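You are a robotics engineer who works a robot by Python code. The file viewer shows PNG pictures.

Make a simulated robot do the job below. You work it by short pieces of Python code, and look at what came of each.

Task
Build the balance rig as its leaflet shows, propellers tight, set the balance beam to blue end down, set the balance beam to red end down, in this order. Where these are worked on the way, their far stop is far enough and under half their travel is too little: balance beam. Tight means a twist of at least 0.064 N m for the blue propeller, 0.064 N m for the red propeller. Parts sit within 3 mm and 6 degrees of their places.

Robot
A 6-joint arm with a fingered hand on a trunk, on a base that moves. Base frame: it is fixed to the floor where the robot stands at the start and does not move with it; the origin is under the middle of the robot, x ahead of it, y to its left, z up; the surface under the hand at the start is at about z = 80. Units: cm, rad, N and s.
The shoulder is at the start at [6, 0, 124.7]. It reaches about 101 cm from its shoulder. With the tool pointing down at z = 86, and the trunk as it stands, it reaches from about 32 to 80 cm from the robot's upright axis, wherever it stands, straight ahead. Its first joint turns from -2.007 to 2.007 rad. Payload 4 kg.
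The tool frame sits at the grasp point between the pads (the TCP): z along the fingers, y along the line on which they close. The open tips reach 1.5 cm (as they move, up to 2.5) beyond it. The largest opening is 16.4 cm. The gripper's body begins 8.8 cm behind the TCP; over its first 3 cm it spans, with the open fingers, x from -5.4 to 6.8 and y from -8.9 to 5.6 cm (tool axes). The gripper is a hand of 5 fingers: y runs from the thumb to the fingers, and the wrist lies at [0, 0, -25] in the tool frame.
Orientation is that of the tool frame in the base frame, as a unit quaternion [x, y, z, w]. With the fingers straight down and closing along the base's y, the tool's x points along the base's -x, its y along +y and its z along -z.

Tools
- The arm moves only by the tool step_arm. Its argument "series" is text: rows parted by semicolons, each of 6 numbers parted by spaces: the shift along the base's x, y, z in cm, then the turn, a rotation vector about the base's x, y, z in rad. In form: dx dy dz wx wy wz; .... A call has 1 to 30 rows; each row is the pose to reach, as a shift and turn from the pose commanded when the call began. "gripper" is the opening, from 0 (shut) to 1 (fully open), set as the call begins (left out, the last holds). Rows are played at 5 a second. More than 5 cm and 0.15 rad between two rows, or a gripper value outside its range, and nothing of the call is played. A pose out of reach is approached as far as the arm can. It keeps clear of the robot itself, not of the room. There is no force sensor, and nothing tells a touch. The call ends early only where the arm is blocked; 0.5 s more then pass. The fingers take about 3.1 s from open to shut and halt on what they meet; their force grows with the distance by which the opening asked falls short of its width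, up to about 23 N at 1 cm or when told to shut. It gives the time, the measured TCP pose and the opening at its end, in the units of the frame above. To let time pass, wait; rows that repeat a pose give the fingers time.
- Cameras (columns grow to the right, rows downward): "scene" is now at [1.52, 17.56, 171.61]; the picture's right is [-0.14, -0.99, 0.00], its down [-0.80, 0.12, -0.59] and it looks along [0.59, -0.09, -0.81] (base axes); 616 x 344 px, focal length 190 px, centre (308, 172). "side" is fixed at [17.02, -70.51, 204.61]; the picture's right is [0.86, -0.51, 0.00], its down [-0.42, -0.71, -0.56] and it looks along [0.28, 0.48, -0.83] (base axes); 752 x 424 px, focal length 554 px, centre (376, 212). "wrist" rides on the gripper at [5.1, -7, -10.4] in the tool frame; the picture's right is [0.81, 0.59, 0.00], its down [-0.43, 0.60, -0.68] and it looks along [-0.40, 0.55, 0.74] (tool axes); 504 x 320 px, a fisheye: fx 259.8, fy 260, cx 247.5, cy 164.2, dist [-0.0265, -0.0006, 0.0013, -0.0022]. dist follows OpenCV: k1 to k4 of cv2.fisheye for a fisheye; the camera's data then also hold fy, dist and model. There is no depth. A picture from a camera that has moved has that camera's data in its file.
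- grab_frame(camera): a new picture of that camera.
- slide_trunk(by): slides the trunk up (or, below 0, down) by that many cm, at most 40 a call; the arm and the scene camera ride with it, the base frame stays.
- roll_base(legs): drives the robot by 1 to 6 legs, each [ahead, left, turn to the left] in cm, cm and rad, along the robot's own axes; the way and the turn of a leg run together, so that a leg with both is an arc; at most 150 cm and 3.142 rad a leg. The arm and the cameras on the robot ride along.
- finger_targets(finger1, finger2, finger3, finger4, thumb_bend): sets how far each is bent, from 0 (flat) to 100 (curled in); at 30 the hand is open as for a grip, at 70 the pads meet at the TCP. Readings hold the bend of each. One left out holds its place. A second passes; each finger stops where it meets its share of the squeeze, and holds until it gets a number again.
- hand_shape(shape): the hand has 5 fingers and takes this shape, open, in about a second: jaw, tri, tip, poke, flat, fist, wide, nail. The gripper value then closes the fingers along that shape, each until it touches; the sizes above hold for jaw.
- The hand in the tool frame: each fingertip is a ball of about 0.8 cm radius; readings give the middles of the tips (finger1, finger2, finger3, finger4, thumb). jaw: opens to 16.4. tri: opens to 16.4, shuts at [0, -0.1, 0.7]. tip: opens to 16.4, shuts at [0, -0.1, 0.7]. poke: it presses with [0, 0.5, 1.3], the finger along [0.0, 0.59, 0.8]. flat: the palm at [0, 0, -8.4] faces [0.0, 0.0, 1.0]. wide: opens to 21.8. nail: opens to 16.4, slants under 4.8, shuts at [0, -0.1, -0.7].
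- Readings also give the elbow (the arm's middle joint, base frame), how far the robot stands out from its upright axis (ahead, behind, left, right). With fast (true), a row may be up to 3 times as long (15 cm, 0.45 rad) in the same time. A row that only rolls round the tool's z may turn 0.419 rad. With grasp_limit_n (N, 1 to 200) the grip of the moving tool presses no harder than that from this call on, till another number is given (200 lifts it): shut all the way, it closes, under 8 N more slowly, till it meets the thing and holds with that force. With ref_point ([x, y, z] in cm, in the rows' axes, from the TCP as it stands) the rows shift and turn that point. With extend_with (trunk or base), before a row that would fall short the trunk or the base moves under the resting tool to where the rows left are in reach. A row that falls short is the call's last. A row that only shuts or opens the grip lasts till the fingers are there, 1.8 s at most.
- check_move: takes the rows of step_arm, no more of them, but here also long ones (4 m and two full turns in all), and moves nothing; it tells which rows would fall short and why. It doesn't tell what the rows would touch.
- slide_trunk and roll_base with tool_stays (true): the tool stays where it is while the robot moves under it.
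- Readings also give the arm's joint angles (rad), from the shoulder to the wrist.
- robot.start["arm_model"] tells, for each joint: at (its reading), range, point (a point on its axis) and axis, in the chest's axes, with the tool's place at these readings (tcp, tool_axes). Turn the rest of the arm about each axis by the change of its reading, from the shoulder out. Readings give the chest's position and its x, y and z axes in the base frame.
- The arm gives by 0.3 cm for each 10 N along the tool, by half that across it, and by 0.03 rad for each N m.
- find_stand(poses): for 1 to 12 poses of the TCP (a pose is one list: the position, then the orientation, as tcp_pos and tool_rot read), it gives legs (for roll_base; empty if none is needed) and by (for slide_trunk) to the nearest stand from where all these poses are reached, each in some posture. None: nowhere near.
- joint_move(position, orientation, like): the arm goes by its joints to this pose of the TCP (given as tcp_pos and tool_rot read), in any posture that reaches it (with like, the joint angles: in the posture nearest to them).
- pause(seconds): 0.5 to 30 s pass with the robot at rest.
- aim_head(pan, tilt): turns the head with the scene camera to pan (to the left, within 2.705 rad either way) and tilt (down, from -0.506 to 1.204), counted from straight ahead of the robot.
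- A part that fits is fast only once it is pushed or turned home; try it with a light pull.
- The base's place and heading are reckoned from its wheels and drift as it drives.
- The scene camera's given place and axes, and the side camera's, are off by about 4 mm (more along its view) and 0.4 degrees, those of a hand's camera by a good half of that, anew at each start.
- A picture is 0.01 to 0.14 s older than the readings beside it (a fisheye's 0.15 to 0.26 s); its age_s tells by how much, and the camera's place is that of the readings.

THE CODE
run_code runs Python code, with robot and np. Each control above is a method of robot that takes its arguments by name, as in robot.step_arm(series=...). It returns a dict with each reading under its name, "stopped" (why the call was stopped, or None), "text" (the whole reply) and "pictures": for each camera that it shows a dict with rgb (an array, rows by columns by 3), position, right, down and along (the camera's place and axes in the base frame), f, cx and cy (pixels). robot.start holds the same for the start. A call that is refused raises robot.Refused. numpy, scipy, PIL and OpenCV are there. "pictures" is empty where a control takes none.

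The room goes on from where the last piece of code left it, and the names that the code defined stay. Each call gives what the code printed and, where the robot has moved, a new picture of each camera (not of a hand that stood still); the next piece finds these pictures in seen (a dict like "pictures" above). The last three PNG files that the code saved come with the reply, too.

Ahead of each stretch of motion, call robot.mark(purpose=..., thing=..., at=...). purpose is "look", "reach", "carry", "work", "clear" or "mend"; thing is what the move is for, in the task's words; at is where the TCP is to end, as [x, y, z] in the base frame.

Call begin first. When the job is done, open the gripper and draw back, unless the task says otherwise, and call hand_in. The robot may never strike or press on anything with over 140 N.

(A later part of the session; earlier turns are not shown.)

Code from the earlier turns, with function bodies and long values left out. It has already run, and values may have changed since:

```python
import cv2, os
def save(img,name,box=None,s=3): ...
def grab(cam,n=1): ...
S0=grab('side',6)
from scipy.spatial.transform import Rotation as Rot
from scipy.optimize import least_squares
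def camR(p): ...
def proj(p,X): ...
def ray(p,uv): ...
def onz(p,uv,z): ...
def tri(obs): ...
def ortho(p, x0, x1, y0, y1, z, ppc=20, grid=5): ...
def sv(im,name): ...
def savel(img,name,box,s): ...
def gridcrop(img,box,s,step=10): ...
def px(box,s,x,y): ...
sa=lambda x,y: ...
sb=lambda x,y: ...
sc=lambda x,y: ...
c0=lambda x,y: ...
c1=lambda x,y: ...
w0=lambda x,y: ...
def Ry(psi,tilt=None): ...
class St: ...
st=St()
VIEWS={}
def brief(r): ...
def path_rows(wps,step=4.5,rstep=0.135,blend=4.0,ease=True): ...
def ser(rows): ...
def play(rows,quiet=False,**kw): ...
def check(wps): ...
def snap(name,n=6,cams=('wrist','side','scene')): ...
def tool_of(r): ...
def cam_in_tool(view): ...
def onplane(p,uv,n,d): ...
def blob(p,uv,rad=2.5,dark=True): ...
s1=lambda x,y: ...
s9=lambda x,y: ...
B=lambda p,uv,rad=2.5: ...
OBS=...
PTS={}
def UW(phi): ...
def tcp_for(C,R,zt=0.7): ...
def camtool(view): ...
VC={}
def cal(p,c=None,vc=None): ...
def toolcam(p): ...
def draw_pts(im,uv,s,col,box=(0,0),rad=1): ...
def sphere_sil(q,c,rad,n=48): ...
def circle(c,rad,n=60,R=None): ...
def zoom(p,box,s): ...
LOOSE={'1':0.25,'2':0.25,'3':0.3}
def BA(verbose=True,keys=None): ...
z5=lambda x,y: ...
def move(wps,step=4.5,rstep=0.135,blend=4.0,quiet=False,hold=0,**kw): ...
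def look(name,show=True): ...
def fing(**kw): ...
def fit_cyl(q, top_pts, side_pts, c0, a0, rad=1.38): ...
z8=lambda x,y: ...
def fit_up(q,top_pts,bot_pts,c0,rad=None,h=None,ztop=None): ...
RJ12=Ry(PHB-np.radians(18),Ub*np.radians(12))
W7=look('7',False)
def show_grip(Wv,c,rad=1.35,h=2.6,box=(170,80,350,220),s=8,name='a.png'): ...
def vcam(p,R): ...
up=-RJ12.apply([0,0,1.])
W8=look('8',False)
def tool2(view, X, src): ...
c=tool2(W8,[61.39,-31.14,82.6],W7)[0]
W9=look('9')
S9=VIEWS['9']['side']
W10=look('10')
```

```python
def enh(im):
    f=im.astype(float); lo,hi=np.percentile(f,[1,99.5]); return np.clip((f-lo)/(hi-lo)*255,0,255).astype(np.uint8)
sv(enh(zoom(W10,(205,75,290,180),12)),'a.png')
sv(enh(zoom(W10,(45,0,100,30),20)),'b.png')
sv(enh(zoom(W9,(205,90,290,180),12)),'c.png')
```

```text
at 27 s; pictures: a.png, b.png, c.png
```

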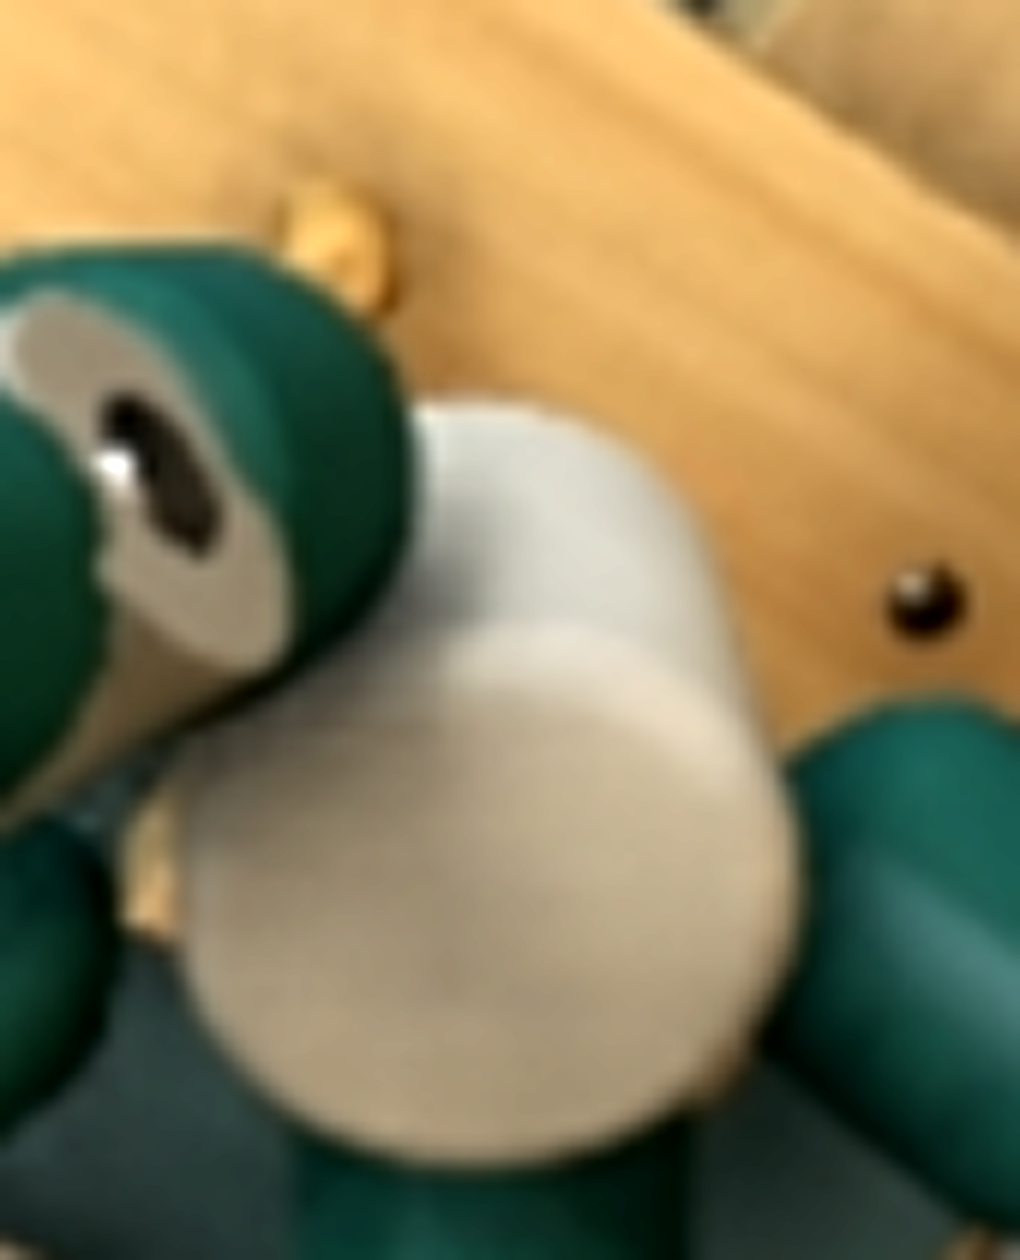

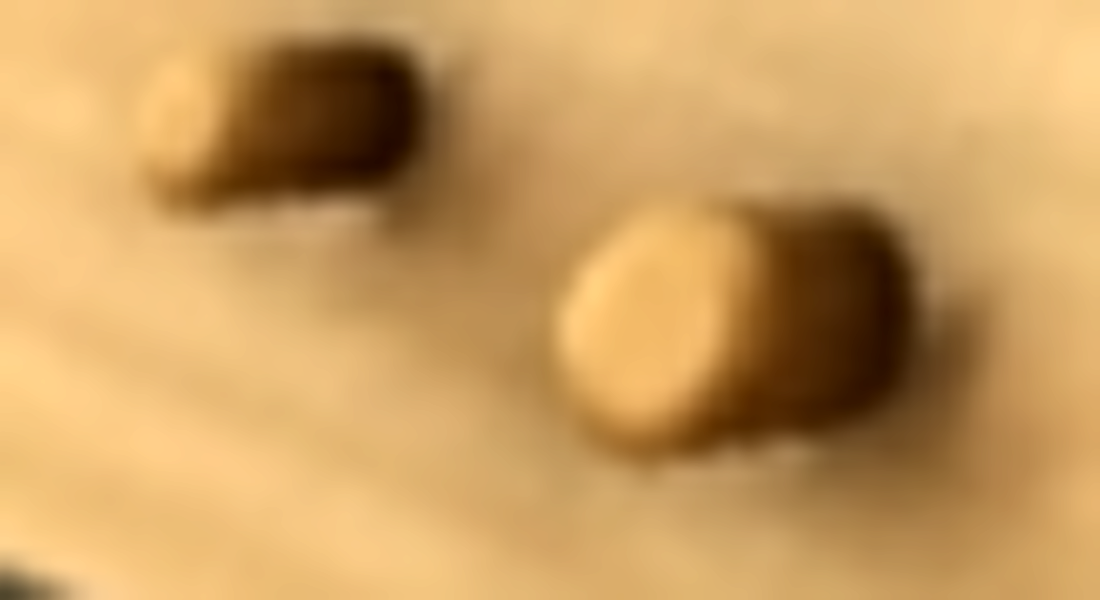

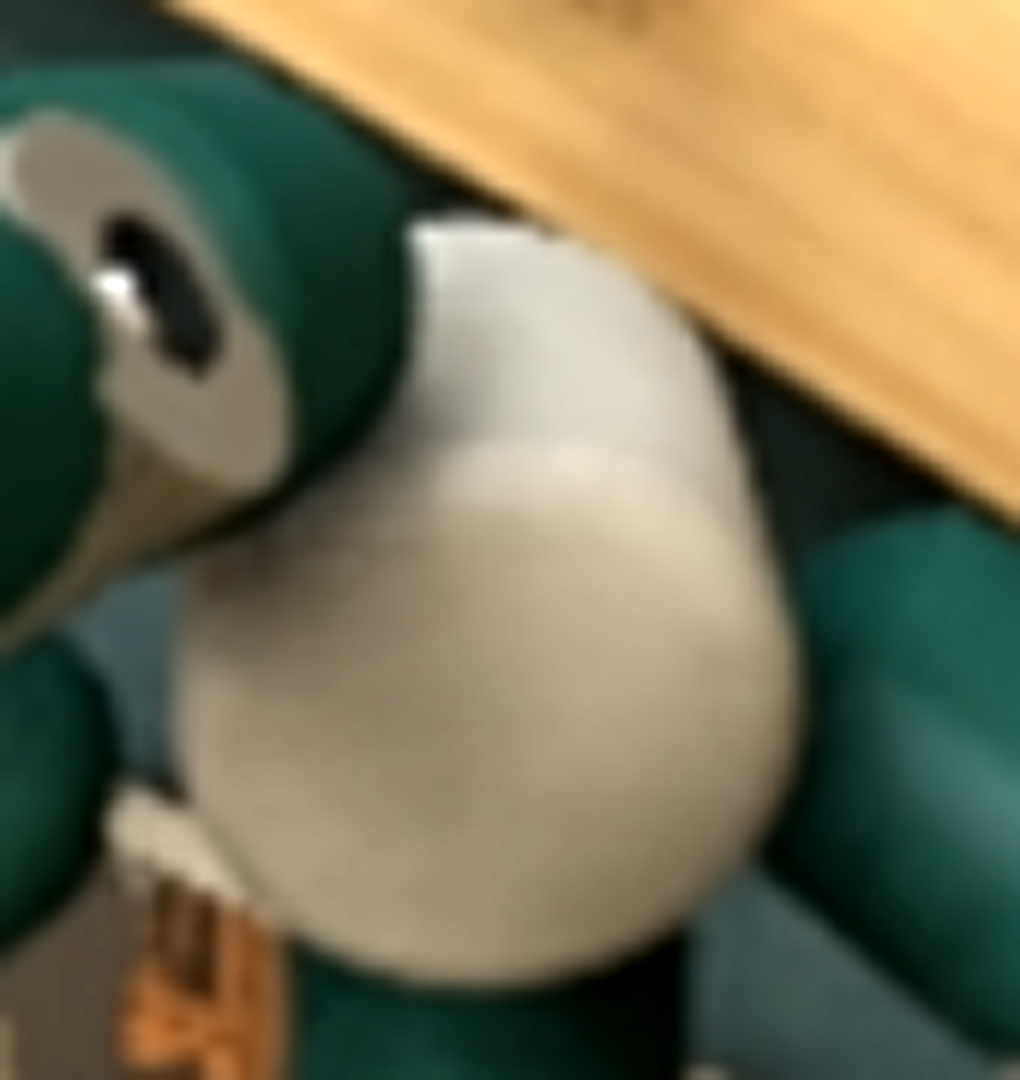

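```python
a10=lambda x,y:px((205,75),12,x,y); b10=lambda x,y:px((45,0),20,x,y); c9=lambda x,y:px((205,90),12,x,y)
OBS['pegL']=[(W9,px((330,130),16,370,362)),(W10,a10(336,266))]
OBS['pegML']=[(W9,px((215,52),16,1260-640,493)),(W10,b10(648,328))]
OBS['pegMR']=[(W9,px((215,52),16,853-640,236)),(W10,b10(186,125))]
s9b=lambda x,y:px((190,40),5,x,y)
OBS['fRb'].append((W9,w0(164,68)))
OBS['foot screw L front']+= [(W10,w0(910,232)),B(S9,s9b(320,363),2)]
OBS['fLm']=[(W10,w0(846,376)),B(S9,s9b(368,307),2)]
OBS['Q bot right'].append((W9,w0(112,186)))
OBS['footRb c1']=[(W9,w0(107,86)),(S9,s9b(900,676))]; OBS['footRb c2']=[(W9,w0(201,130)),(S9,s9b(845,623))]
OBS['footLf c']=[(W10,w0(999,244)),(S9,s9b(277,357))]
OBS['qA'].append(B(W8,w0(902,353),3)); OBS['qB'].append(B(W8,w0(920,634),2.5)); OBS['ghole'].append(B(W8,w0(202,198),5))
OBS['o1'].append(B(W8,w0(77,417),3)); OBS['o2'].append(B(W8,w0(22,391),3)); OBS['gscrew'].append((W8,w0(120,260))); OBS['gscrew2'].append((W8,w0(170,97)))
OBS['plate c1'].append((W8,w0(791,97))); OBS['red stud'].append((W8,w0(1127,298)))
BA(['pegL','pegML','pegMR','fLm','fRm','fRb','foot screw L front','footRb c1','footRb c2','footLf c','stop2 top','red stud','mat corner','plate c1'])
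def fit_cyl2(q,top_pts,bot_pts,side_pts,c0,rad=1.35,h=2.6,wd=None):
    def f(x):
        c=x[:3]; a=np.array([x[3],x[4],1.]); a/=np.linalg.norm(a); res=[]; r_=x[5]
        for uv in top_pts: res.append(np.linalg.norm(onplane(q,uv,a,a@c)-c)-r_)
        cb=c-a*h
        for uv in bot_pts: res.append(np.linalg.norm(onplane(q,uv,a,a@cb)-cb)-r_)
        for uv in side_pts:
            d=ray(q,uv); n=np.cross(d,a); n/=np.linalg.norm(n); res.append(abs(n@(c-q['position']))-r_)
        res=list(np.array(res)/0.03)+[(r_-rad)/0.03,(c[2]-c0[2])/0.12,x[3]/0.15,x[4]/0.15]
        return res
    s=least_squares(f,np.r_[c0,0,0,rad]); a=np.r_[s.x[3:5],1]; a/=np.linalg.norm(a)
    return s.x[:3],a,s.x[5],np.abs(s.fun).max()*0.03
top=[a10(*p) for p in [(178,880),(195,990),(260,1090),(370,1150),(480,1167),(600,1145),(700,1090),(780,980),(803,880)]]
bot=[a10(*p) for p in [(430,400),(500,398),(580,412),(650,455),(700,520)]]
side=[a10(*p) for p in [(735,630),(770,740),(180,800)]]
q=cal(W10); cexp=tool2(W10,[61.39,-31.14,82.6],W7)[0]
c,a,rr,e=fit_cyl2(q,top,bot,side,cexp); print('exp',cexp,'fit',c,a,rr,e,'bottom',c-2.6*a, 'cmd',st.p)
```

```text
wrist [ 0.26  0.19 -0.18] [-1.4   3.63 -2.51] sd [0.23 0.2  0.24] [2.88 2.7  2.13]
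side [ 0.19 -0.18  0.59] [-0.88  1.    0.39] sd [0.37 0.39 0.35] [2.83 2.51 1.97]
scene [0.59 0.04 0.36] [-7.21  0.9   0.08] sd [0.38 0.39 0.26] [3.61 3.51 2.26]
 view 4 [-0.02 -0.05  0.  ] [ 0.76 -0.04  0.29]
 view 8 [0.02 0.03 0.01] [-0.2   0.75 -1.71]
 view 9 [-0.01  0.04  0.01] [-1.13 -0.13 -0.65]
 view 10 [-0.   -0.01 -0.  ] [ 0.01 -0.36  0.64]
fRb [62.7  15.39 81.45] res [0.3, 0.1, 0.3, 0.2]
fRm [58.58 13.96 82.87] res [0.0, 0.2, 0.1, 0.1, 0.1]
plate c1 [ 56.86 -26.42  86.13] res [0.5, 0.3, 0.0, 0.1, 0.1]
red stud [ 52.51 -14.99  85.63] res [0.2, 0.2, 0.3, 0.1]
mat corner [40.74  4.03 79.77] res [0.5, 1.0, 0.1, 0.4]
foot screw L front [46.13 51.74 81.38] res [0.2, 0.3, 0.1, 0.1]
blue motor [75.99 13.09 81.49] res [2.0, 0.2, 0.3, 0.4]
stop2 top [ 60.28 -40.53  82.53] res [0.2, 0.2, 0.0]
pegL [51.28 48.29 83.41] res [0.0, 0.0]
pegML [54.23 34.72 83.63] res [0.0, 0.0]
pegMR [54.79 32.14 83.58] res [0.1, 0.1]
fLm [50.23 53.12 82.83] res [0.1, 0.2]
footRb c1 [64.75 13.21 81.13] res [0.2, 0.6]
footRb c2 [63.7  18.03 81.13] res [0.1, 0.3]
footLf c [44.16 54.13 80.89] res [0.1, 0.3]
exp [51.73 48.68 90.45] fit [51.62 48.88 90.48] [ 0.07 -0.02  1.  ] 1.3591164683194428 0.021960188886498644 bottom [51.45 48.93 87.88] cmd [52.  48.7 90.3]
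at 27 s; pictures: none, as the robot has not moved
```

```python
def align(a,b=np.array([0,0,1.])):
    w=np.cross(a,b); n=np.linalg.norm(w); return Rot.from_rotvec(w/max(n,1e-9)*np.arctan2(n,a@b))
def place(ref,target,dR=None):
    # commanded pose that takes the carried point ref (now) to target, turned by dR about it
    dR=dR or Rot.identity()
    return np.array(target)+dR.apply(st.p-np.array(ref)),dR*st.R
bottom=c-2.6*a
p1,R1=place(bottom,[51.28,48.29,83.85],align(a))
r=move([(p1+[0,0,1.5],R1),(p1,R1)],step=1.5,rstep=0.05,blend=1,hold=1)
W11=look('11')
sv(enh(zoom(W11,(205,75,325,180),10)),'a.png')
```

```text
t 28.3 tcp [51.38, 48.07, 86.32] rot [0.061, 0.995, -0.033, -0.069] open 9.68 stopped None
  err [-0.29 -0.04  0.02] rot err(mrad) [ 0.09  2.77 -3.25] joints [-0.791, 1.243, 0.0, 0.97, 0.07, 1.066, -0.698]
  bend [9.0, 64.0, 64.0, 61.0, 65.0] tips [[10.85, -3.62, -0.91], [1.07, 1.54, 0.67], [-1.09, 1.58, 0.72], [-2.46, -0.79, 0.59], [0.0, -1.86, 0.7]]
camtool err [-0.04  0.03 -0.02] [ 0.08  4.89 -0.15]
at 28 s; pictures: scene, wrist, side, w.png, a.png
```

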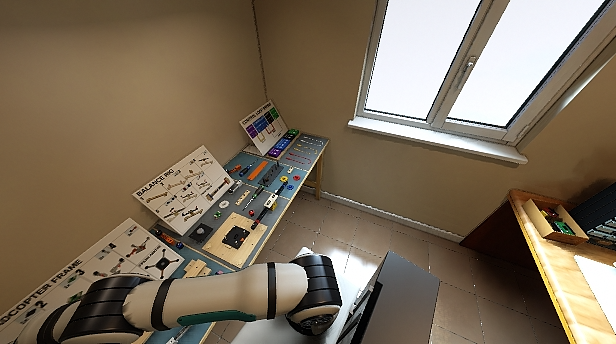

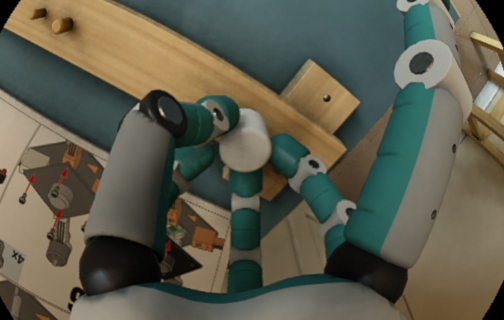

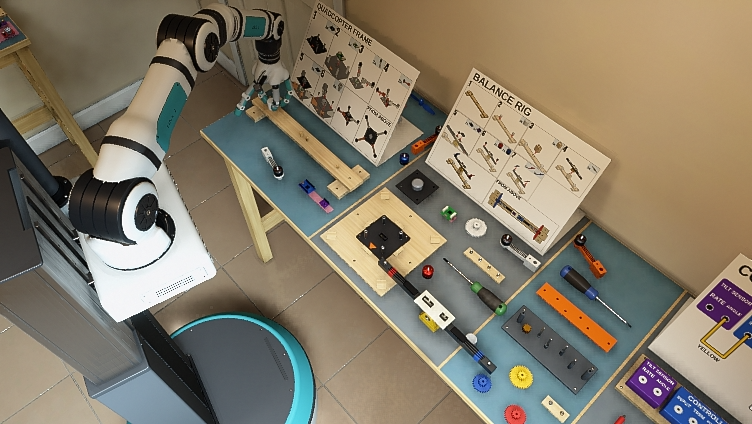

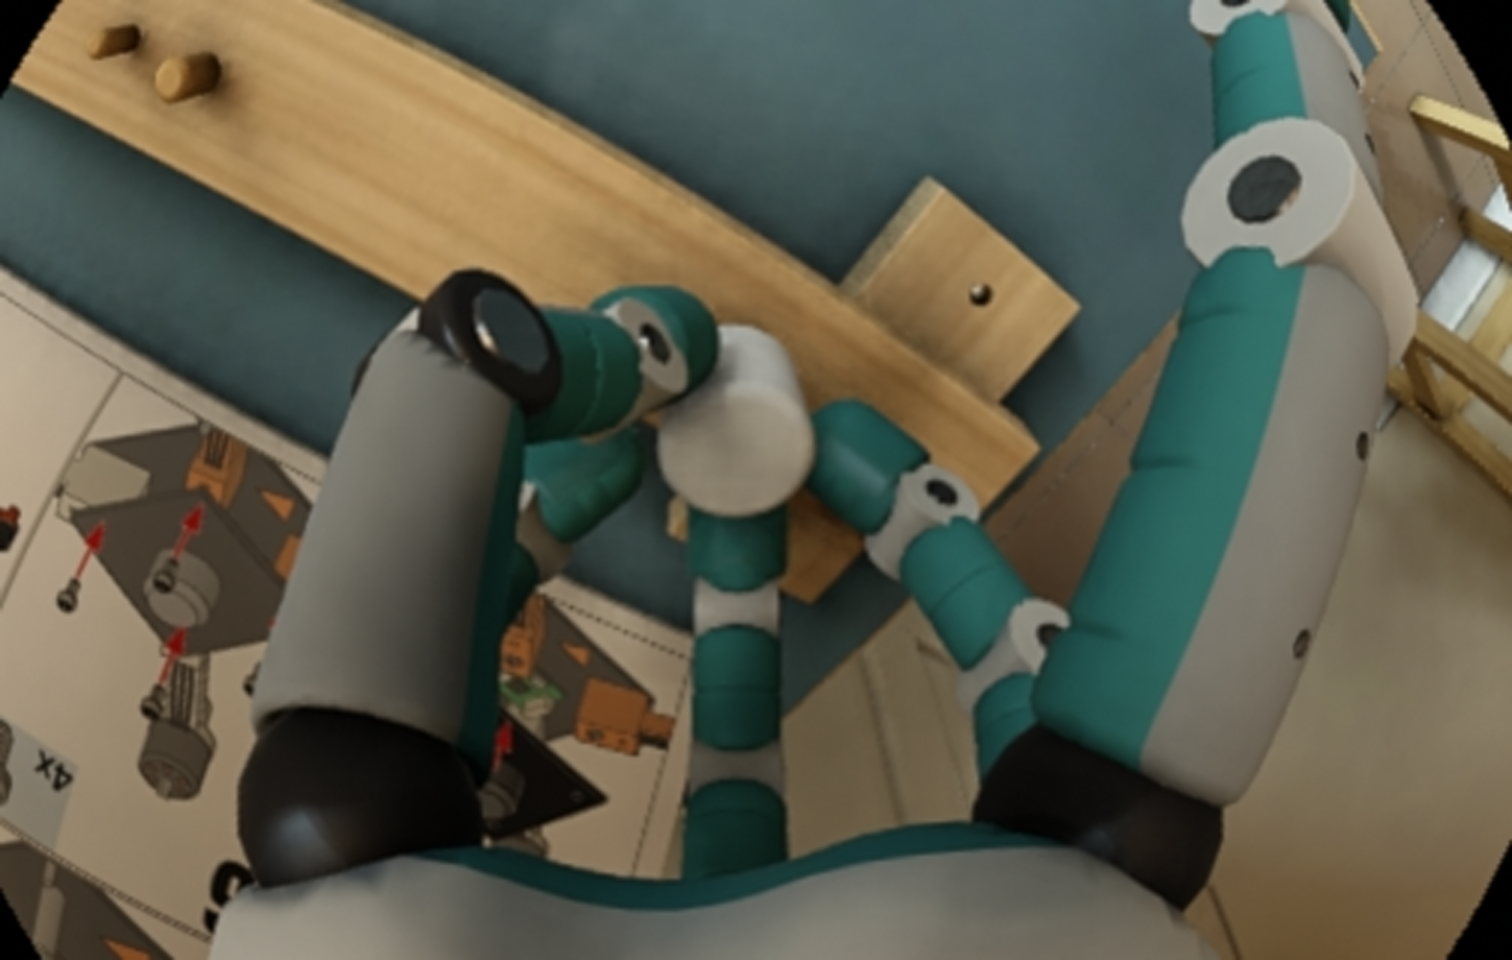

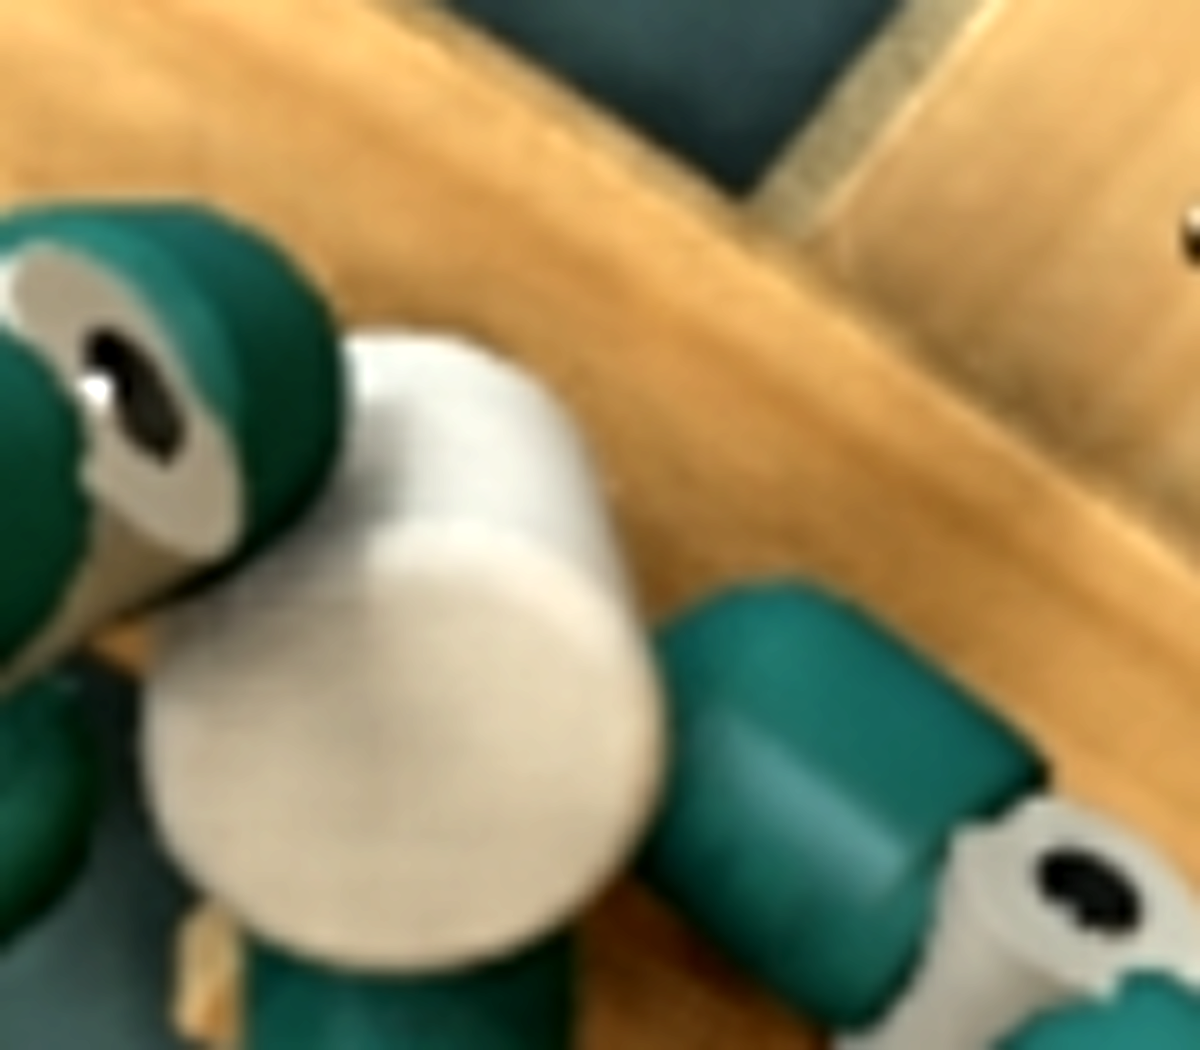

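```python
def patch(q,X,half,res,n=None):
    g=np.arange(-half,half+1e-9,res); A,Bm=np.meshgrid(g,g,indexing='ij')
    e1,e2=np.array([1.,0,0]),np.array([0,1.,0])
    if n is not None:
        e1=np.cross([0,1.,0],n); e1/=np.linalg.norm(e1); e2=np.cross(n,e1)
    uv=proj(q,X+A.reshape(-1,1)*e1+Bm.reshape(-1,1)*e2).astype(np.float32)
    return cv2.remap(q['rgb'].astype(np.float32),uv[:,0].reshape(A.shape),uv[:,1].reshape(A.shape),cv2.INTER_CUBIC,borderMode=cv2.BORDER_REPLICATE),e1,e2
def match(A,uvA,Bv,z,half=0.7,search=0.5,res=0.025):
    qa,qb=cal(A),cal(Bv); X=onz(qa,uvA,z)
    pa,_,_=patch(qa,X,half,res); pb,_,_=patch(qb,X,half+search,res)
    cc=cv2.matchTemplate(pb,pa,cv2.TM_CCOEFF_NORMED); i,j=np.unravel_index(cc.argmax(),cc.shape); k=(cc.shape[0]-1)/2
    return proj(qb,X+[(i-k)*res,(j-k)*res,0])[0],cc.max()
def addm(key,A,Bv,z=None,**kw):
    uvA=[uv for p,uv in OBS[key] if p is A][0]
    uv,sc_=match(A,uvA,Bv,PTS[key][2] if z is None else z,**kw); print(key,uv,round(float(sc_),2))
    if sc_>0.8: OBS[key].append((Bv,uv))
OBS['boardLf c']=[(W10,w0(971,362))]; OBS['footLf c2']=[(W10,w0(873,141))]
addm('foot screw L front',W10,W11); addm('footLf c',W10,W11); addm('boardLf c',W10,W11,82.4); addm('footLf c2',W10,W11,81.1)
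addm('pegML',W10,W11,half=0.45); addm('pegMR',W10,W11,half=0.35)
OBS['arrow1']=[(W9,w0(586,568)),(W10,w0(133,452)),(W11,w0(101,520))]
OBS['arrow2']=[(W9,w0(660,551)),(W10,w0(224,436)),(W11,w0(200,503))]
OBS['lscrew']=[(W9,w0(568,632)),(W10,w0(98,521)),(W11,w0(67,602))]
BA(['pegL','pegML','pegMR','boardLf c','footLf c','footLf c2','foot screw L front','arrow1','arrow2','lscrew'])
def carry(X,src,dst):
    a_=cal(src); b_=cal(dst); return (np.atleast_2d(X)-a_['position'])@camR(a_).T@camR(b_)+b_['position']
cexp=tool2(W10,[61.39,-31.14,82.6],W7)[0]
c,a,rr,e=fit_cyl2(cal(W10),top,bot,side,cexp)
cc=carry([c,c-2.6*a],W10,W11); print(cc, 'peg',PTS['pegL'])
```

```text
foot screw L front [326.04  97.63] 0.95
footLf c [360.13 102.3 ] 1.0
boardLf c [346.38 148.25] 0.95
footLf c2 [312.97  60.52] 0.99
pegML [56.05 25.91] 0.98
pegMR [31.32 14.08] 0.99
wrist [ 0.28  0.21 -0.24] [-1.65  1.73 -2.95] sd [0.24 0.2  0.25] [2.83 2.53 2.12]
side [ 0.13 -0.19  0.59] [-0.89  1.67  0.15] sd [0.36 0.39 0.36] [2.83 2.45 1.94]
scene [0.58 0.02 0.33] [-6.87  1.23  0.4 ] sd [0.38 0.38 0.26] [3.61 3.51 2.27]
 view 8 [0.01 0.02 0.01] [-0.19  0.84 -1.73]
 view 9 [-0.03  0.04  0.07] [-0.57 -0.65 -0.46]
 view 10 [-0.02  0.01  0.02] [-0.01 -0.34 -0.97]
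 view 11 [ 0.06 -0.01 -0.11] [-0.58 -0.35  1.85]
foot screw L front [46.18 51.74 81.32] res [0.2, 0.2, 0.2, 0.2, 0.3]
blue motor [76.02 13.05 81.55] res [2.0, 0.3, 0.2, 0.4]
pegL [51.35 48.3  83.34] res [0.0, 0.0]
pegML [54.29 34.69 83.69] res [0.2, 0.1, 0.1]
pegMR [54.85 32.11 83.67] res [0.3, 0.2, 0.1]
footLf c [44.2  54.09 80.96] res [0.1, 0.4, 0.2]
boardLf c [47.29 55.81 82.25] res [0.1, 0.1]
footLf c2 [45.14 49.31 80.19] res [0.1, 0.1]
arrow1 [65.85 38.21 84.39] res [0.4, 0.1, 0.5]
arrow2 [64.47 40.49 82.65] res [0.8, 0.3, 0.3]
lscrew [67.05 38.54 86.51] res [0.2, 0.2, 0.6]
[[51.36 48.32 86.56]
 [51.35 48.31 83.96]] peg [51.35 48.3  83.34]
at 28 s; pictures: none, as the robot has not moved
```

```python
robot.mark(purpose="work",thing="first stop",at=list(np.round(st.p-[0,0,1.9],1)))
r=move([(st.p-[0,0,1.9],None)],step=0.5,hold=1)
W12=look('12')
im=zoom(W12,(205,75,325,180),10); im=enh(im)
for zz,col in ((82.3,(255,0,255)),(84.9,(255,0,0))): draw_pts(im,proj(cal(W12),circle([*PTS['pegL'][:2],zz],1.35)),10,col,(205,75),2)
sv(im,'a.png')
```

```text
t 29.6 tcp [51.42, 48.14, 84.77] rot [0.061, 0.995, -0.032, -0.069] open 9.68 stopped None
  err [-0.25  0.03  0.37] rot err(mrad) [ 2.08  2.66 -3.38] joints [-0.791, 1.279, 0.0, 0.942, 0.07, 1.058, -0.7]
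  bend [9.0, 65.0, 65.0, 61.0, 65.0] tips [[10.85, -3.62, -0.91], [1.13, 1.52, 0.69], [-1.1, 1.38, 0.63], [-2.46, -0.79, 0.59], [0.0, -1.97, 0.7]]
camtool err [-0.04  0.17  0.48] [ 0.82  4.13 -0.47]
at 30 s; pictures: scene, wrist, side, w.png, a.png
```

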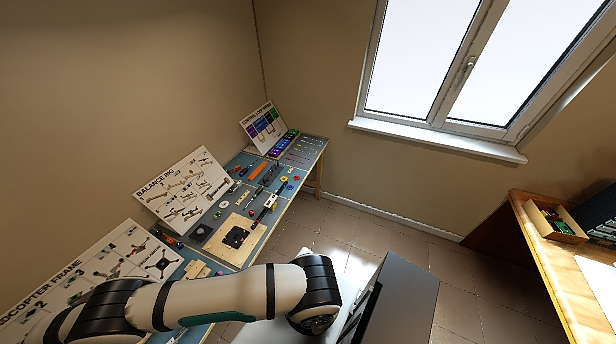

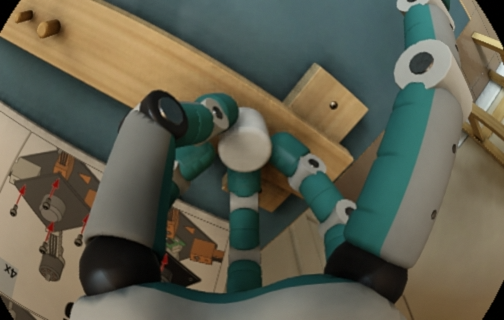

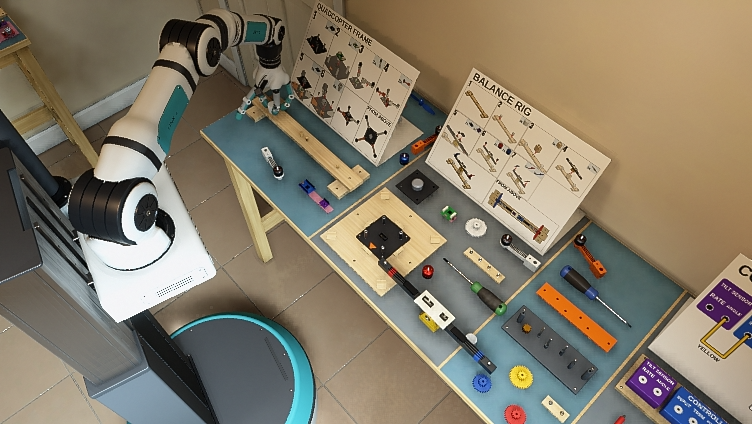

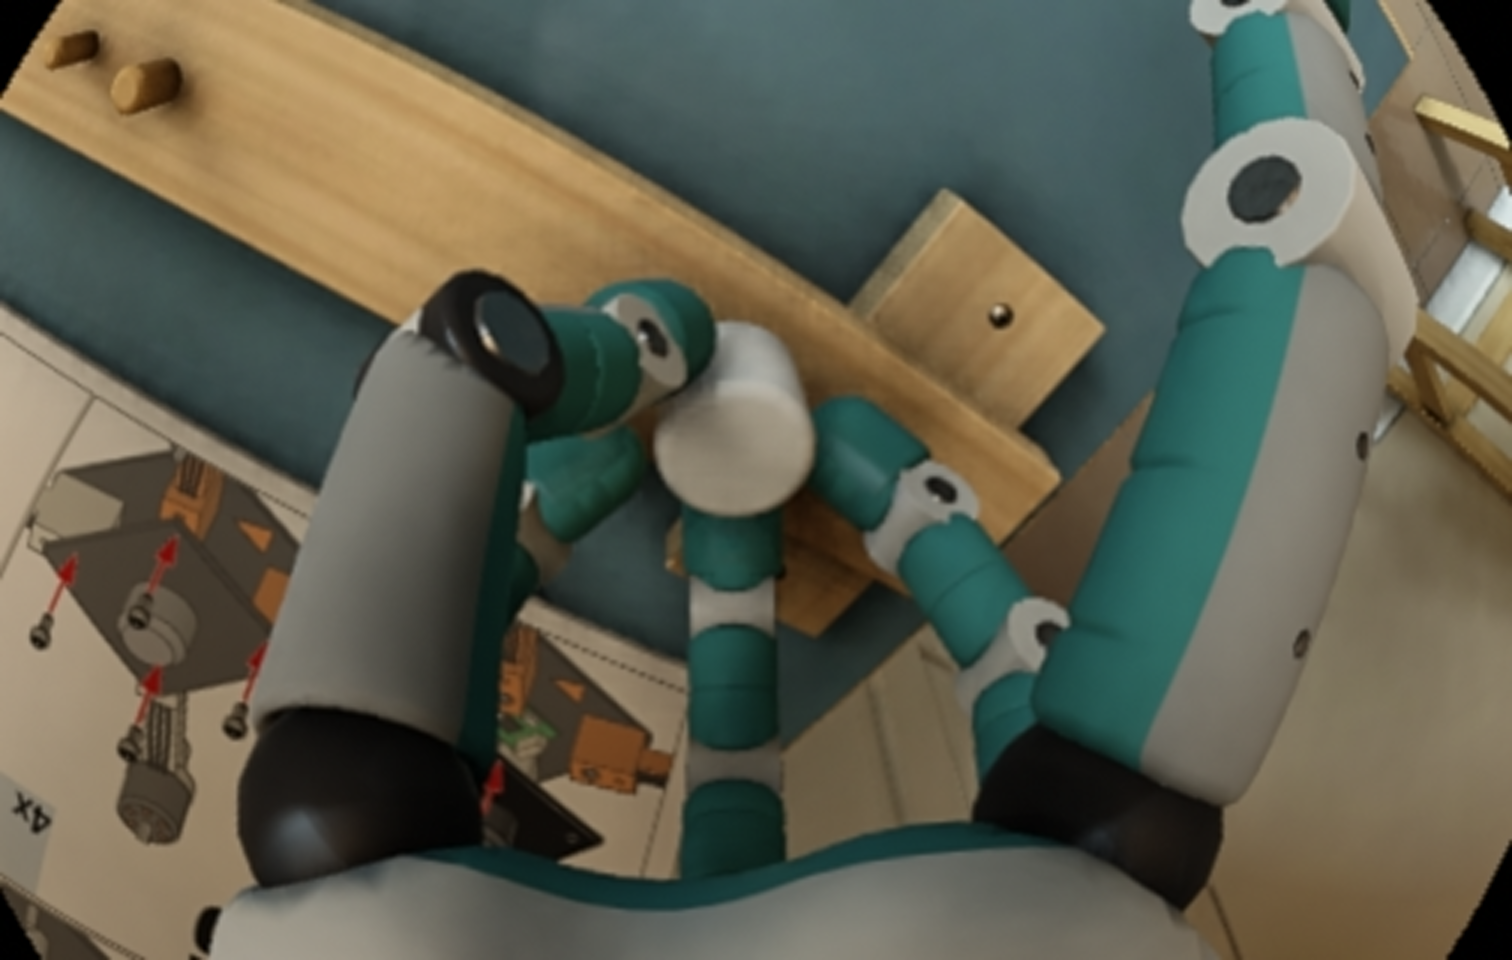

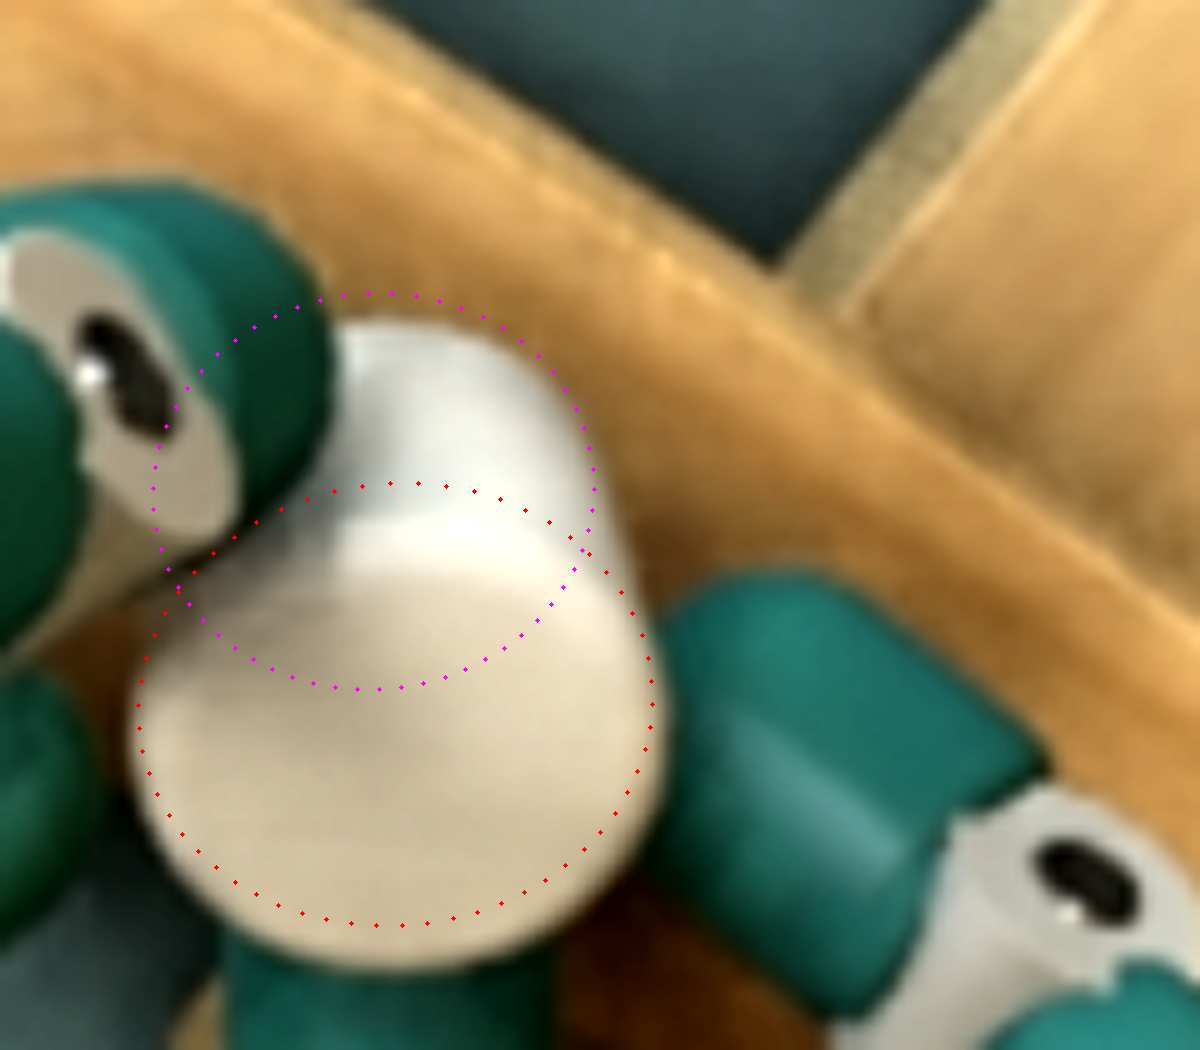

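```python
for k in ['foot screw L front','footLf c','boardLf c']: addm(k,W11,W12)
addm('pegML',W11,W12,half=0.45); addm('pegMR',W11,W12,half=0.35)
OBS['arrow1'].append((W12,w0(76,553))); OBS['arrow2'].append((W12,w0(175,535))); OBS['lscrew'].append((W12,w0(41,637)))
OBS['boardLf c'].append((S9,s9b(309,303)))
LOOSE['12']=0.15
BA(['pegL','pegML','pegMR','boardLf c','footLf c','foot screw L front'])
a12=lambda x,y:px((205,75),10,x,y)
top=[a12(*p) for p in [(131,730),(150,830),(215,915),(310,962),(400,973),(510,955),(600,895),(655,810),(668,720)]]
bot=[a12(*p) for p in [(345,322),(400,317),(470,328),(540,368),(585,425)]]
side=[a12(*p) for p in [(615,510),(640,600)]]
print(fit_up(cal(W12),top,bot,[51.3,48.3,85.1],rad=1.36))
print(fit_cyl2(cal(W12),top,bot,side,[51.35,48.3,85.2]))
# board edges seen from above, on three heights
ims=[ortho(cal(Wv),46,62,28,58,82.5,40,2) for Wv in (W9,W12)]
sv(np.vstack(ims),'a.png')
```

```text
foot screw L front [332.9  104.99] 0.97
footLf c [368.33 109.43] 1.0
boardLf c [353.48 158.2 ] 0.98
pegML [41.46 29.06] 0.98
pegMR [16.57 17.17] 0.99
wrist [ 0.28  0.22 -0.25] [-1.75  1.74 -2.93] sd [0.23 0.2  0.25] [2.82 2.52 2.12]
side [ 0.13 -0.21  0.59] [-0.99  1.68 -0.08] sd [0.36 0.4  0.35] [2.81 2.43 1.92]
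scene [0.57 0.02 0.32] [-6.82  1.25  0.38] sd [0.38 0.38 0.26] [3.61 3.51 2.26]
 view 9 [-0.03  0.04  0.07] [-0.67 -0.65 -0.3 ]
 view 10 [-0.02  0.01  0.03] [ 0.02 -0.32 -1.15]
 view 11 [ 0.05  0.   -0.1 ] [-0.46 -0.23  1.83]
 view 12 [-0.   -0.11 -0.07] [-1.65 -1.13  1.97]
foot screw L front [46.19 51.75 81.29] res [0.3, 0.2, 0.2, 0.1, 0.2, 0.2]
blue motor [76.02 13.05 81.56] res [2.0, 0.3, 0.2, 0.4]
pegL [51.36 48.3  83.36] res [0.0, 0.0]
pegML [54.3  34.69 83.71] res [0.2, 0.2, 0.2, 0.2]
pegMR [54.85 32.12 83.69] res [0.4, 0.3, 0.1, 0.1]
footLf c [44.22 54.08 81.  ] res [0.1, 0.4, 0.2, 0.1]
boardLf c [47.3  55.76 82.32] res [0.2, 0.0, 0.1, 0.4]
(array([51.21, 48.13, 85.49,  1.38,  2.52]), np.float64(0.02102820653311621))
(array([51.31, 48.25, 85.27]), array([ 0.01, -0.01,  1.  ]), np.float64(1.3776473976372254), np.float64(0.027647397637225346))
at 30 s; pictures: a.png
```

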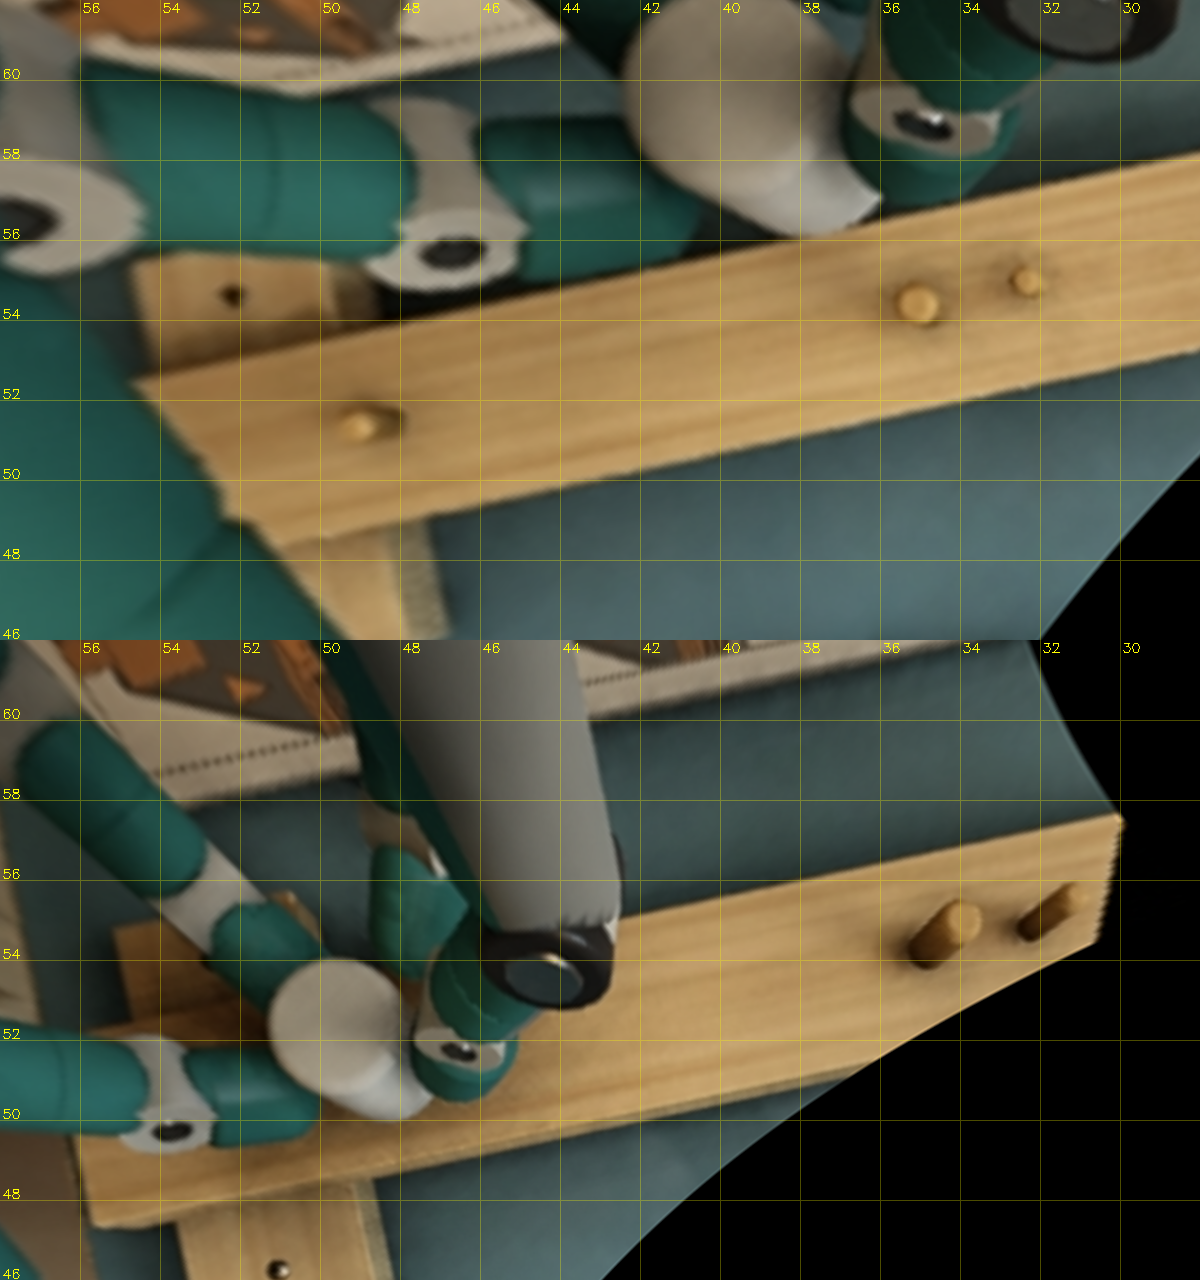

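```python
r=move([(st.p-[0,0,0.45],None)],step=0.25,hold=1)
W13=look('13',False)
for k in ['foot screw L front','footLf c','boardLf c']: addm(k,W12,W13)
addm('pegML',W12,W13,half=0.45); addm('pegMR',W12,W13,half=0.35)
def pnp(Wv,keys=None,sig=0.12):
    ob=[(PTS[k],uv) for k in OBS if k in PTS for p,uv in OBS[k] if p is Wv]
    X=np.array([o[0] for o in ob]); uv=np.array([o[1] for o in ob])
    f=lambda x:np.r_[((proj(cal(Wv,vc=x),X)-uv)/0.3).ravel(),x/np.r_[[sig]*3,[.003]*3]]
    s=least_squares(f,np.zeros(6),loss='soft_l1'); VC[Wv['name']]=s.x; print('pnp',len(ob),s.x[:3],s.x[3:]*1000,np.abs(s.fun[:-6]).max()*0.3)
pnp(W13)
print(cal(W13)['position']-cal(W12)['position'])
ims=[]
for Wv in (W12,W13):
    im=enh(zoom(Wv,(205,85,290,180),8))
    for zz,col in ((82.5,(255,0,255)),(85.1,(255,0,0))): draw_pts(im,proj(cal(Wv),circle([*PTS['pegL'][:2],zz],1.37)),8,col,(205,85),1)
    ims.append(im)
sv(np.hstack(ims),'a.png')
```

```text
t 30.6 tcp [51.62, 48.07, 84.46] rot [0.061, 0.996, -0.033, -0.064] open 9.69 stopped None
  err [-0.05 -0.04  0.51] rot err(mrad) [-0.44 -7.31 -2.8 ] joints [-0.791, 1.285, 0.0, 0.939, 0.063, 1.049, -0.693]
  bend [9.0, 64.0, 65.0, 62.0, 64.0] tips [[10.85, -3.62, -0.91], [1.13, 1.54, 0.71], [-0.99, 1.41, 0.66], [-2.39, -0.72, 0.65], [0.02, -1.95, 0.72]]
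camtool err [-0.05 -0.05  0.54] [ 0.78 -6.27 -4.43]
foot screw L front [337.41 105.71] 0.98
footLf c [372.96 110.54] 1.0
boardLf c [357.42 160.6 ] 0.98
pegML [38.53 28.56] 0.99
pegMR [14.   16.51] 0.95
pnp 5 [0.04 0.1  0.1 ] [-0.78  0.09 -0.52] 0.19804655140180216
[ 0.    0.02 -0.45]
at 31 s; pictures: scene, wrist, side, a.png
```

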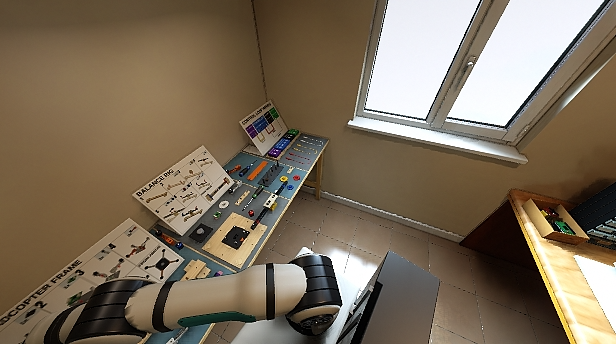

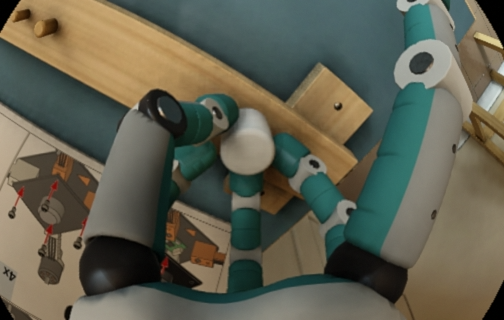

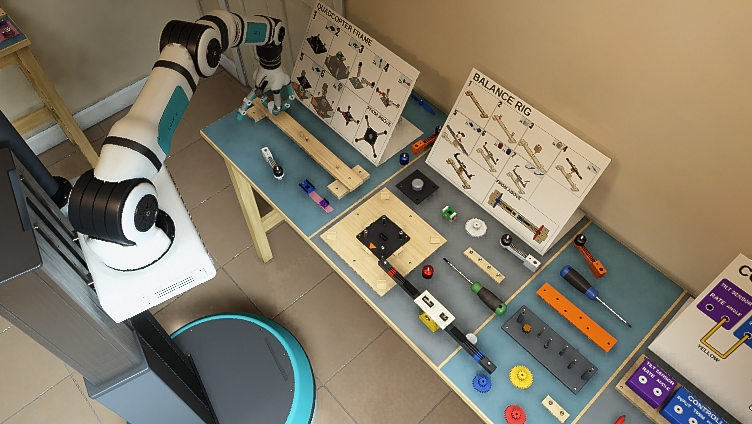

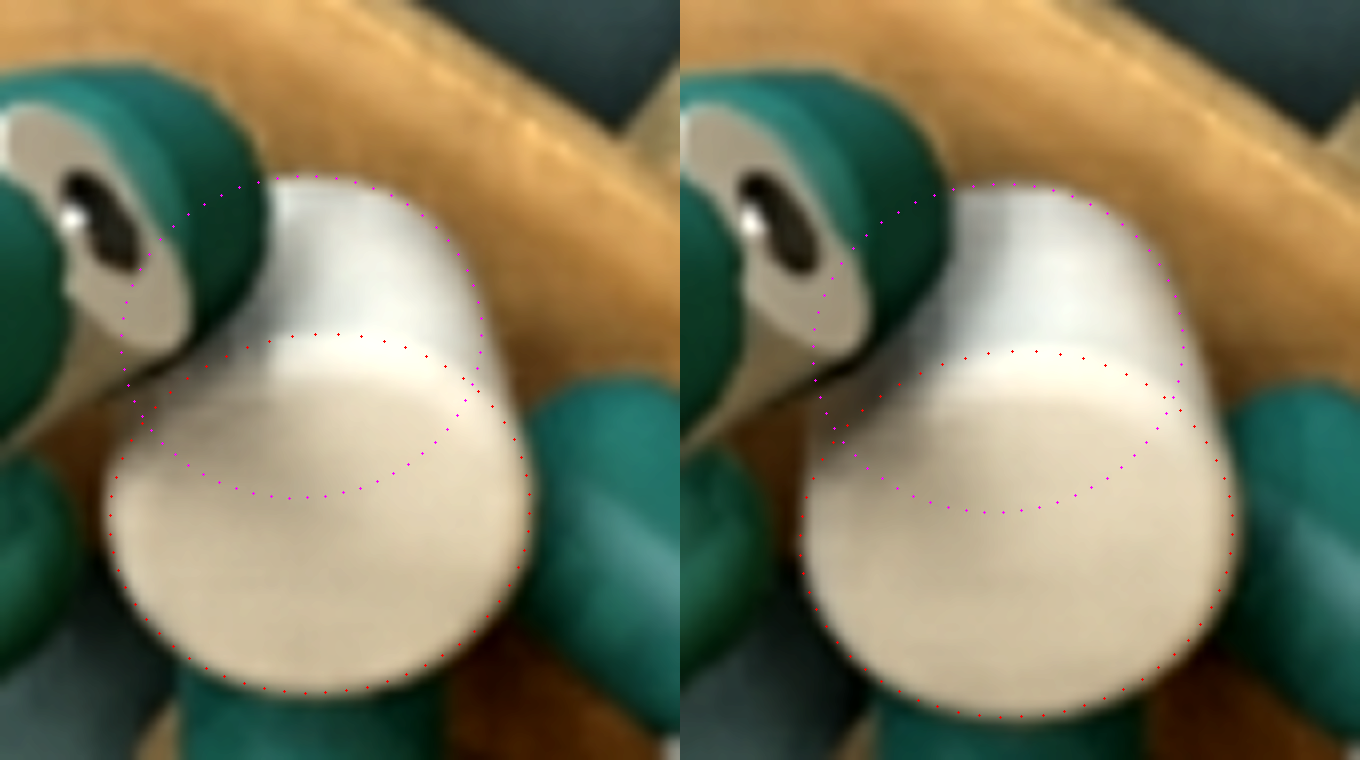

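```python
r=move([(st.p+[0,0,0.75],None)],step=0.4,hold=1)
W14=look('14',False)
for k in ['foot screw L front','footLf c','boardLf c']: addm(k,W12,W14)
addm('pegML',W12,W14,half=0.45); addm('pegMR',W12,W14,half=0.35)
pnp(W14)
print(cal(W14)['position']-cal(W13)['position'])
ims=[]
for Wv in (W13,W14):
    im=enh(zoom(Wv,(205,85,290,180),8))
    for zz,col in ((82.5,(255,0,255)),(85.1,(255,0,0))): draw_pts(im,proj(cal(Wv),circle([*PTS['pegL'][:2],zz],1.37)),8,col,(205,85),1)
    ims.append(im)
sv(np.hstack(ims),'a.png')
```

```text
t 31.7 tcp [51.49, 48.11, 84.67] rot [0.06, 0.995, -0.033, -0.068] open 9.66 stopped None
  err [-0.18  0.   -0.03] rot err(mrad) [ 0.11  0.85 -1.19] joints [-0.791, 1.274, 0.0, 0.955, 0.068, 1.049, -0.7]
  bend [9.0, 64.0, 64.0, 60.0, 65.0] tips [[10.85, -3.62, -0.91], [1.13, 1.54, 0.71], [-1.29, 1.58, 0.69], [-2.8, -0.8, 0.61], [0.02, -1.95, 0.72]]
camtool err [-0.19  0.01  0.06] [ 0.68  2.18 -0.05]
foot screw L front [334.91 107.25] 0.98
footLf c [370.41 111.51] 1.0
boardLf c [355.35 160.87] 0.99
pegML [39.69 29.98] 0.99
pegMR [14.66 17.6 ] 0.99
pnp 5 [-0.06 -0.03  0.17] [-0.38 -0.14  1.  ] 0.18185555783040286
[ 0.   -0.07  0.18]
at 32 s; pictures: scene, wrist, side, a.png
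```

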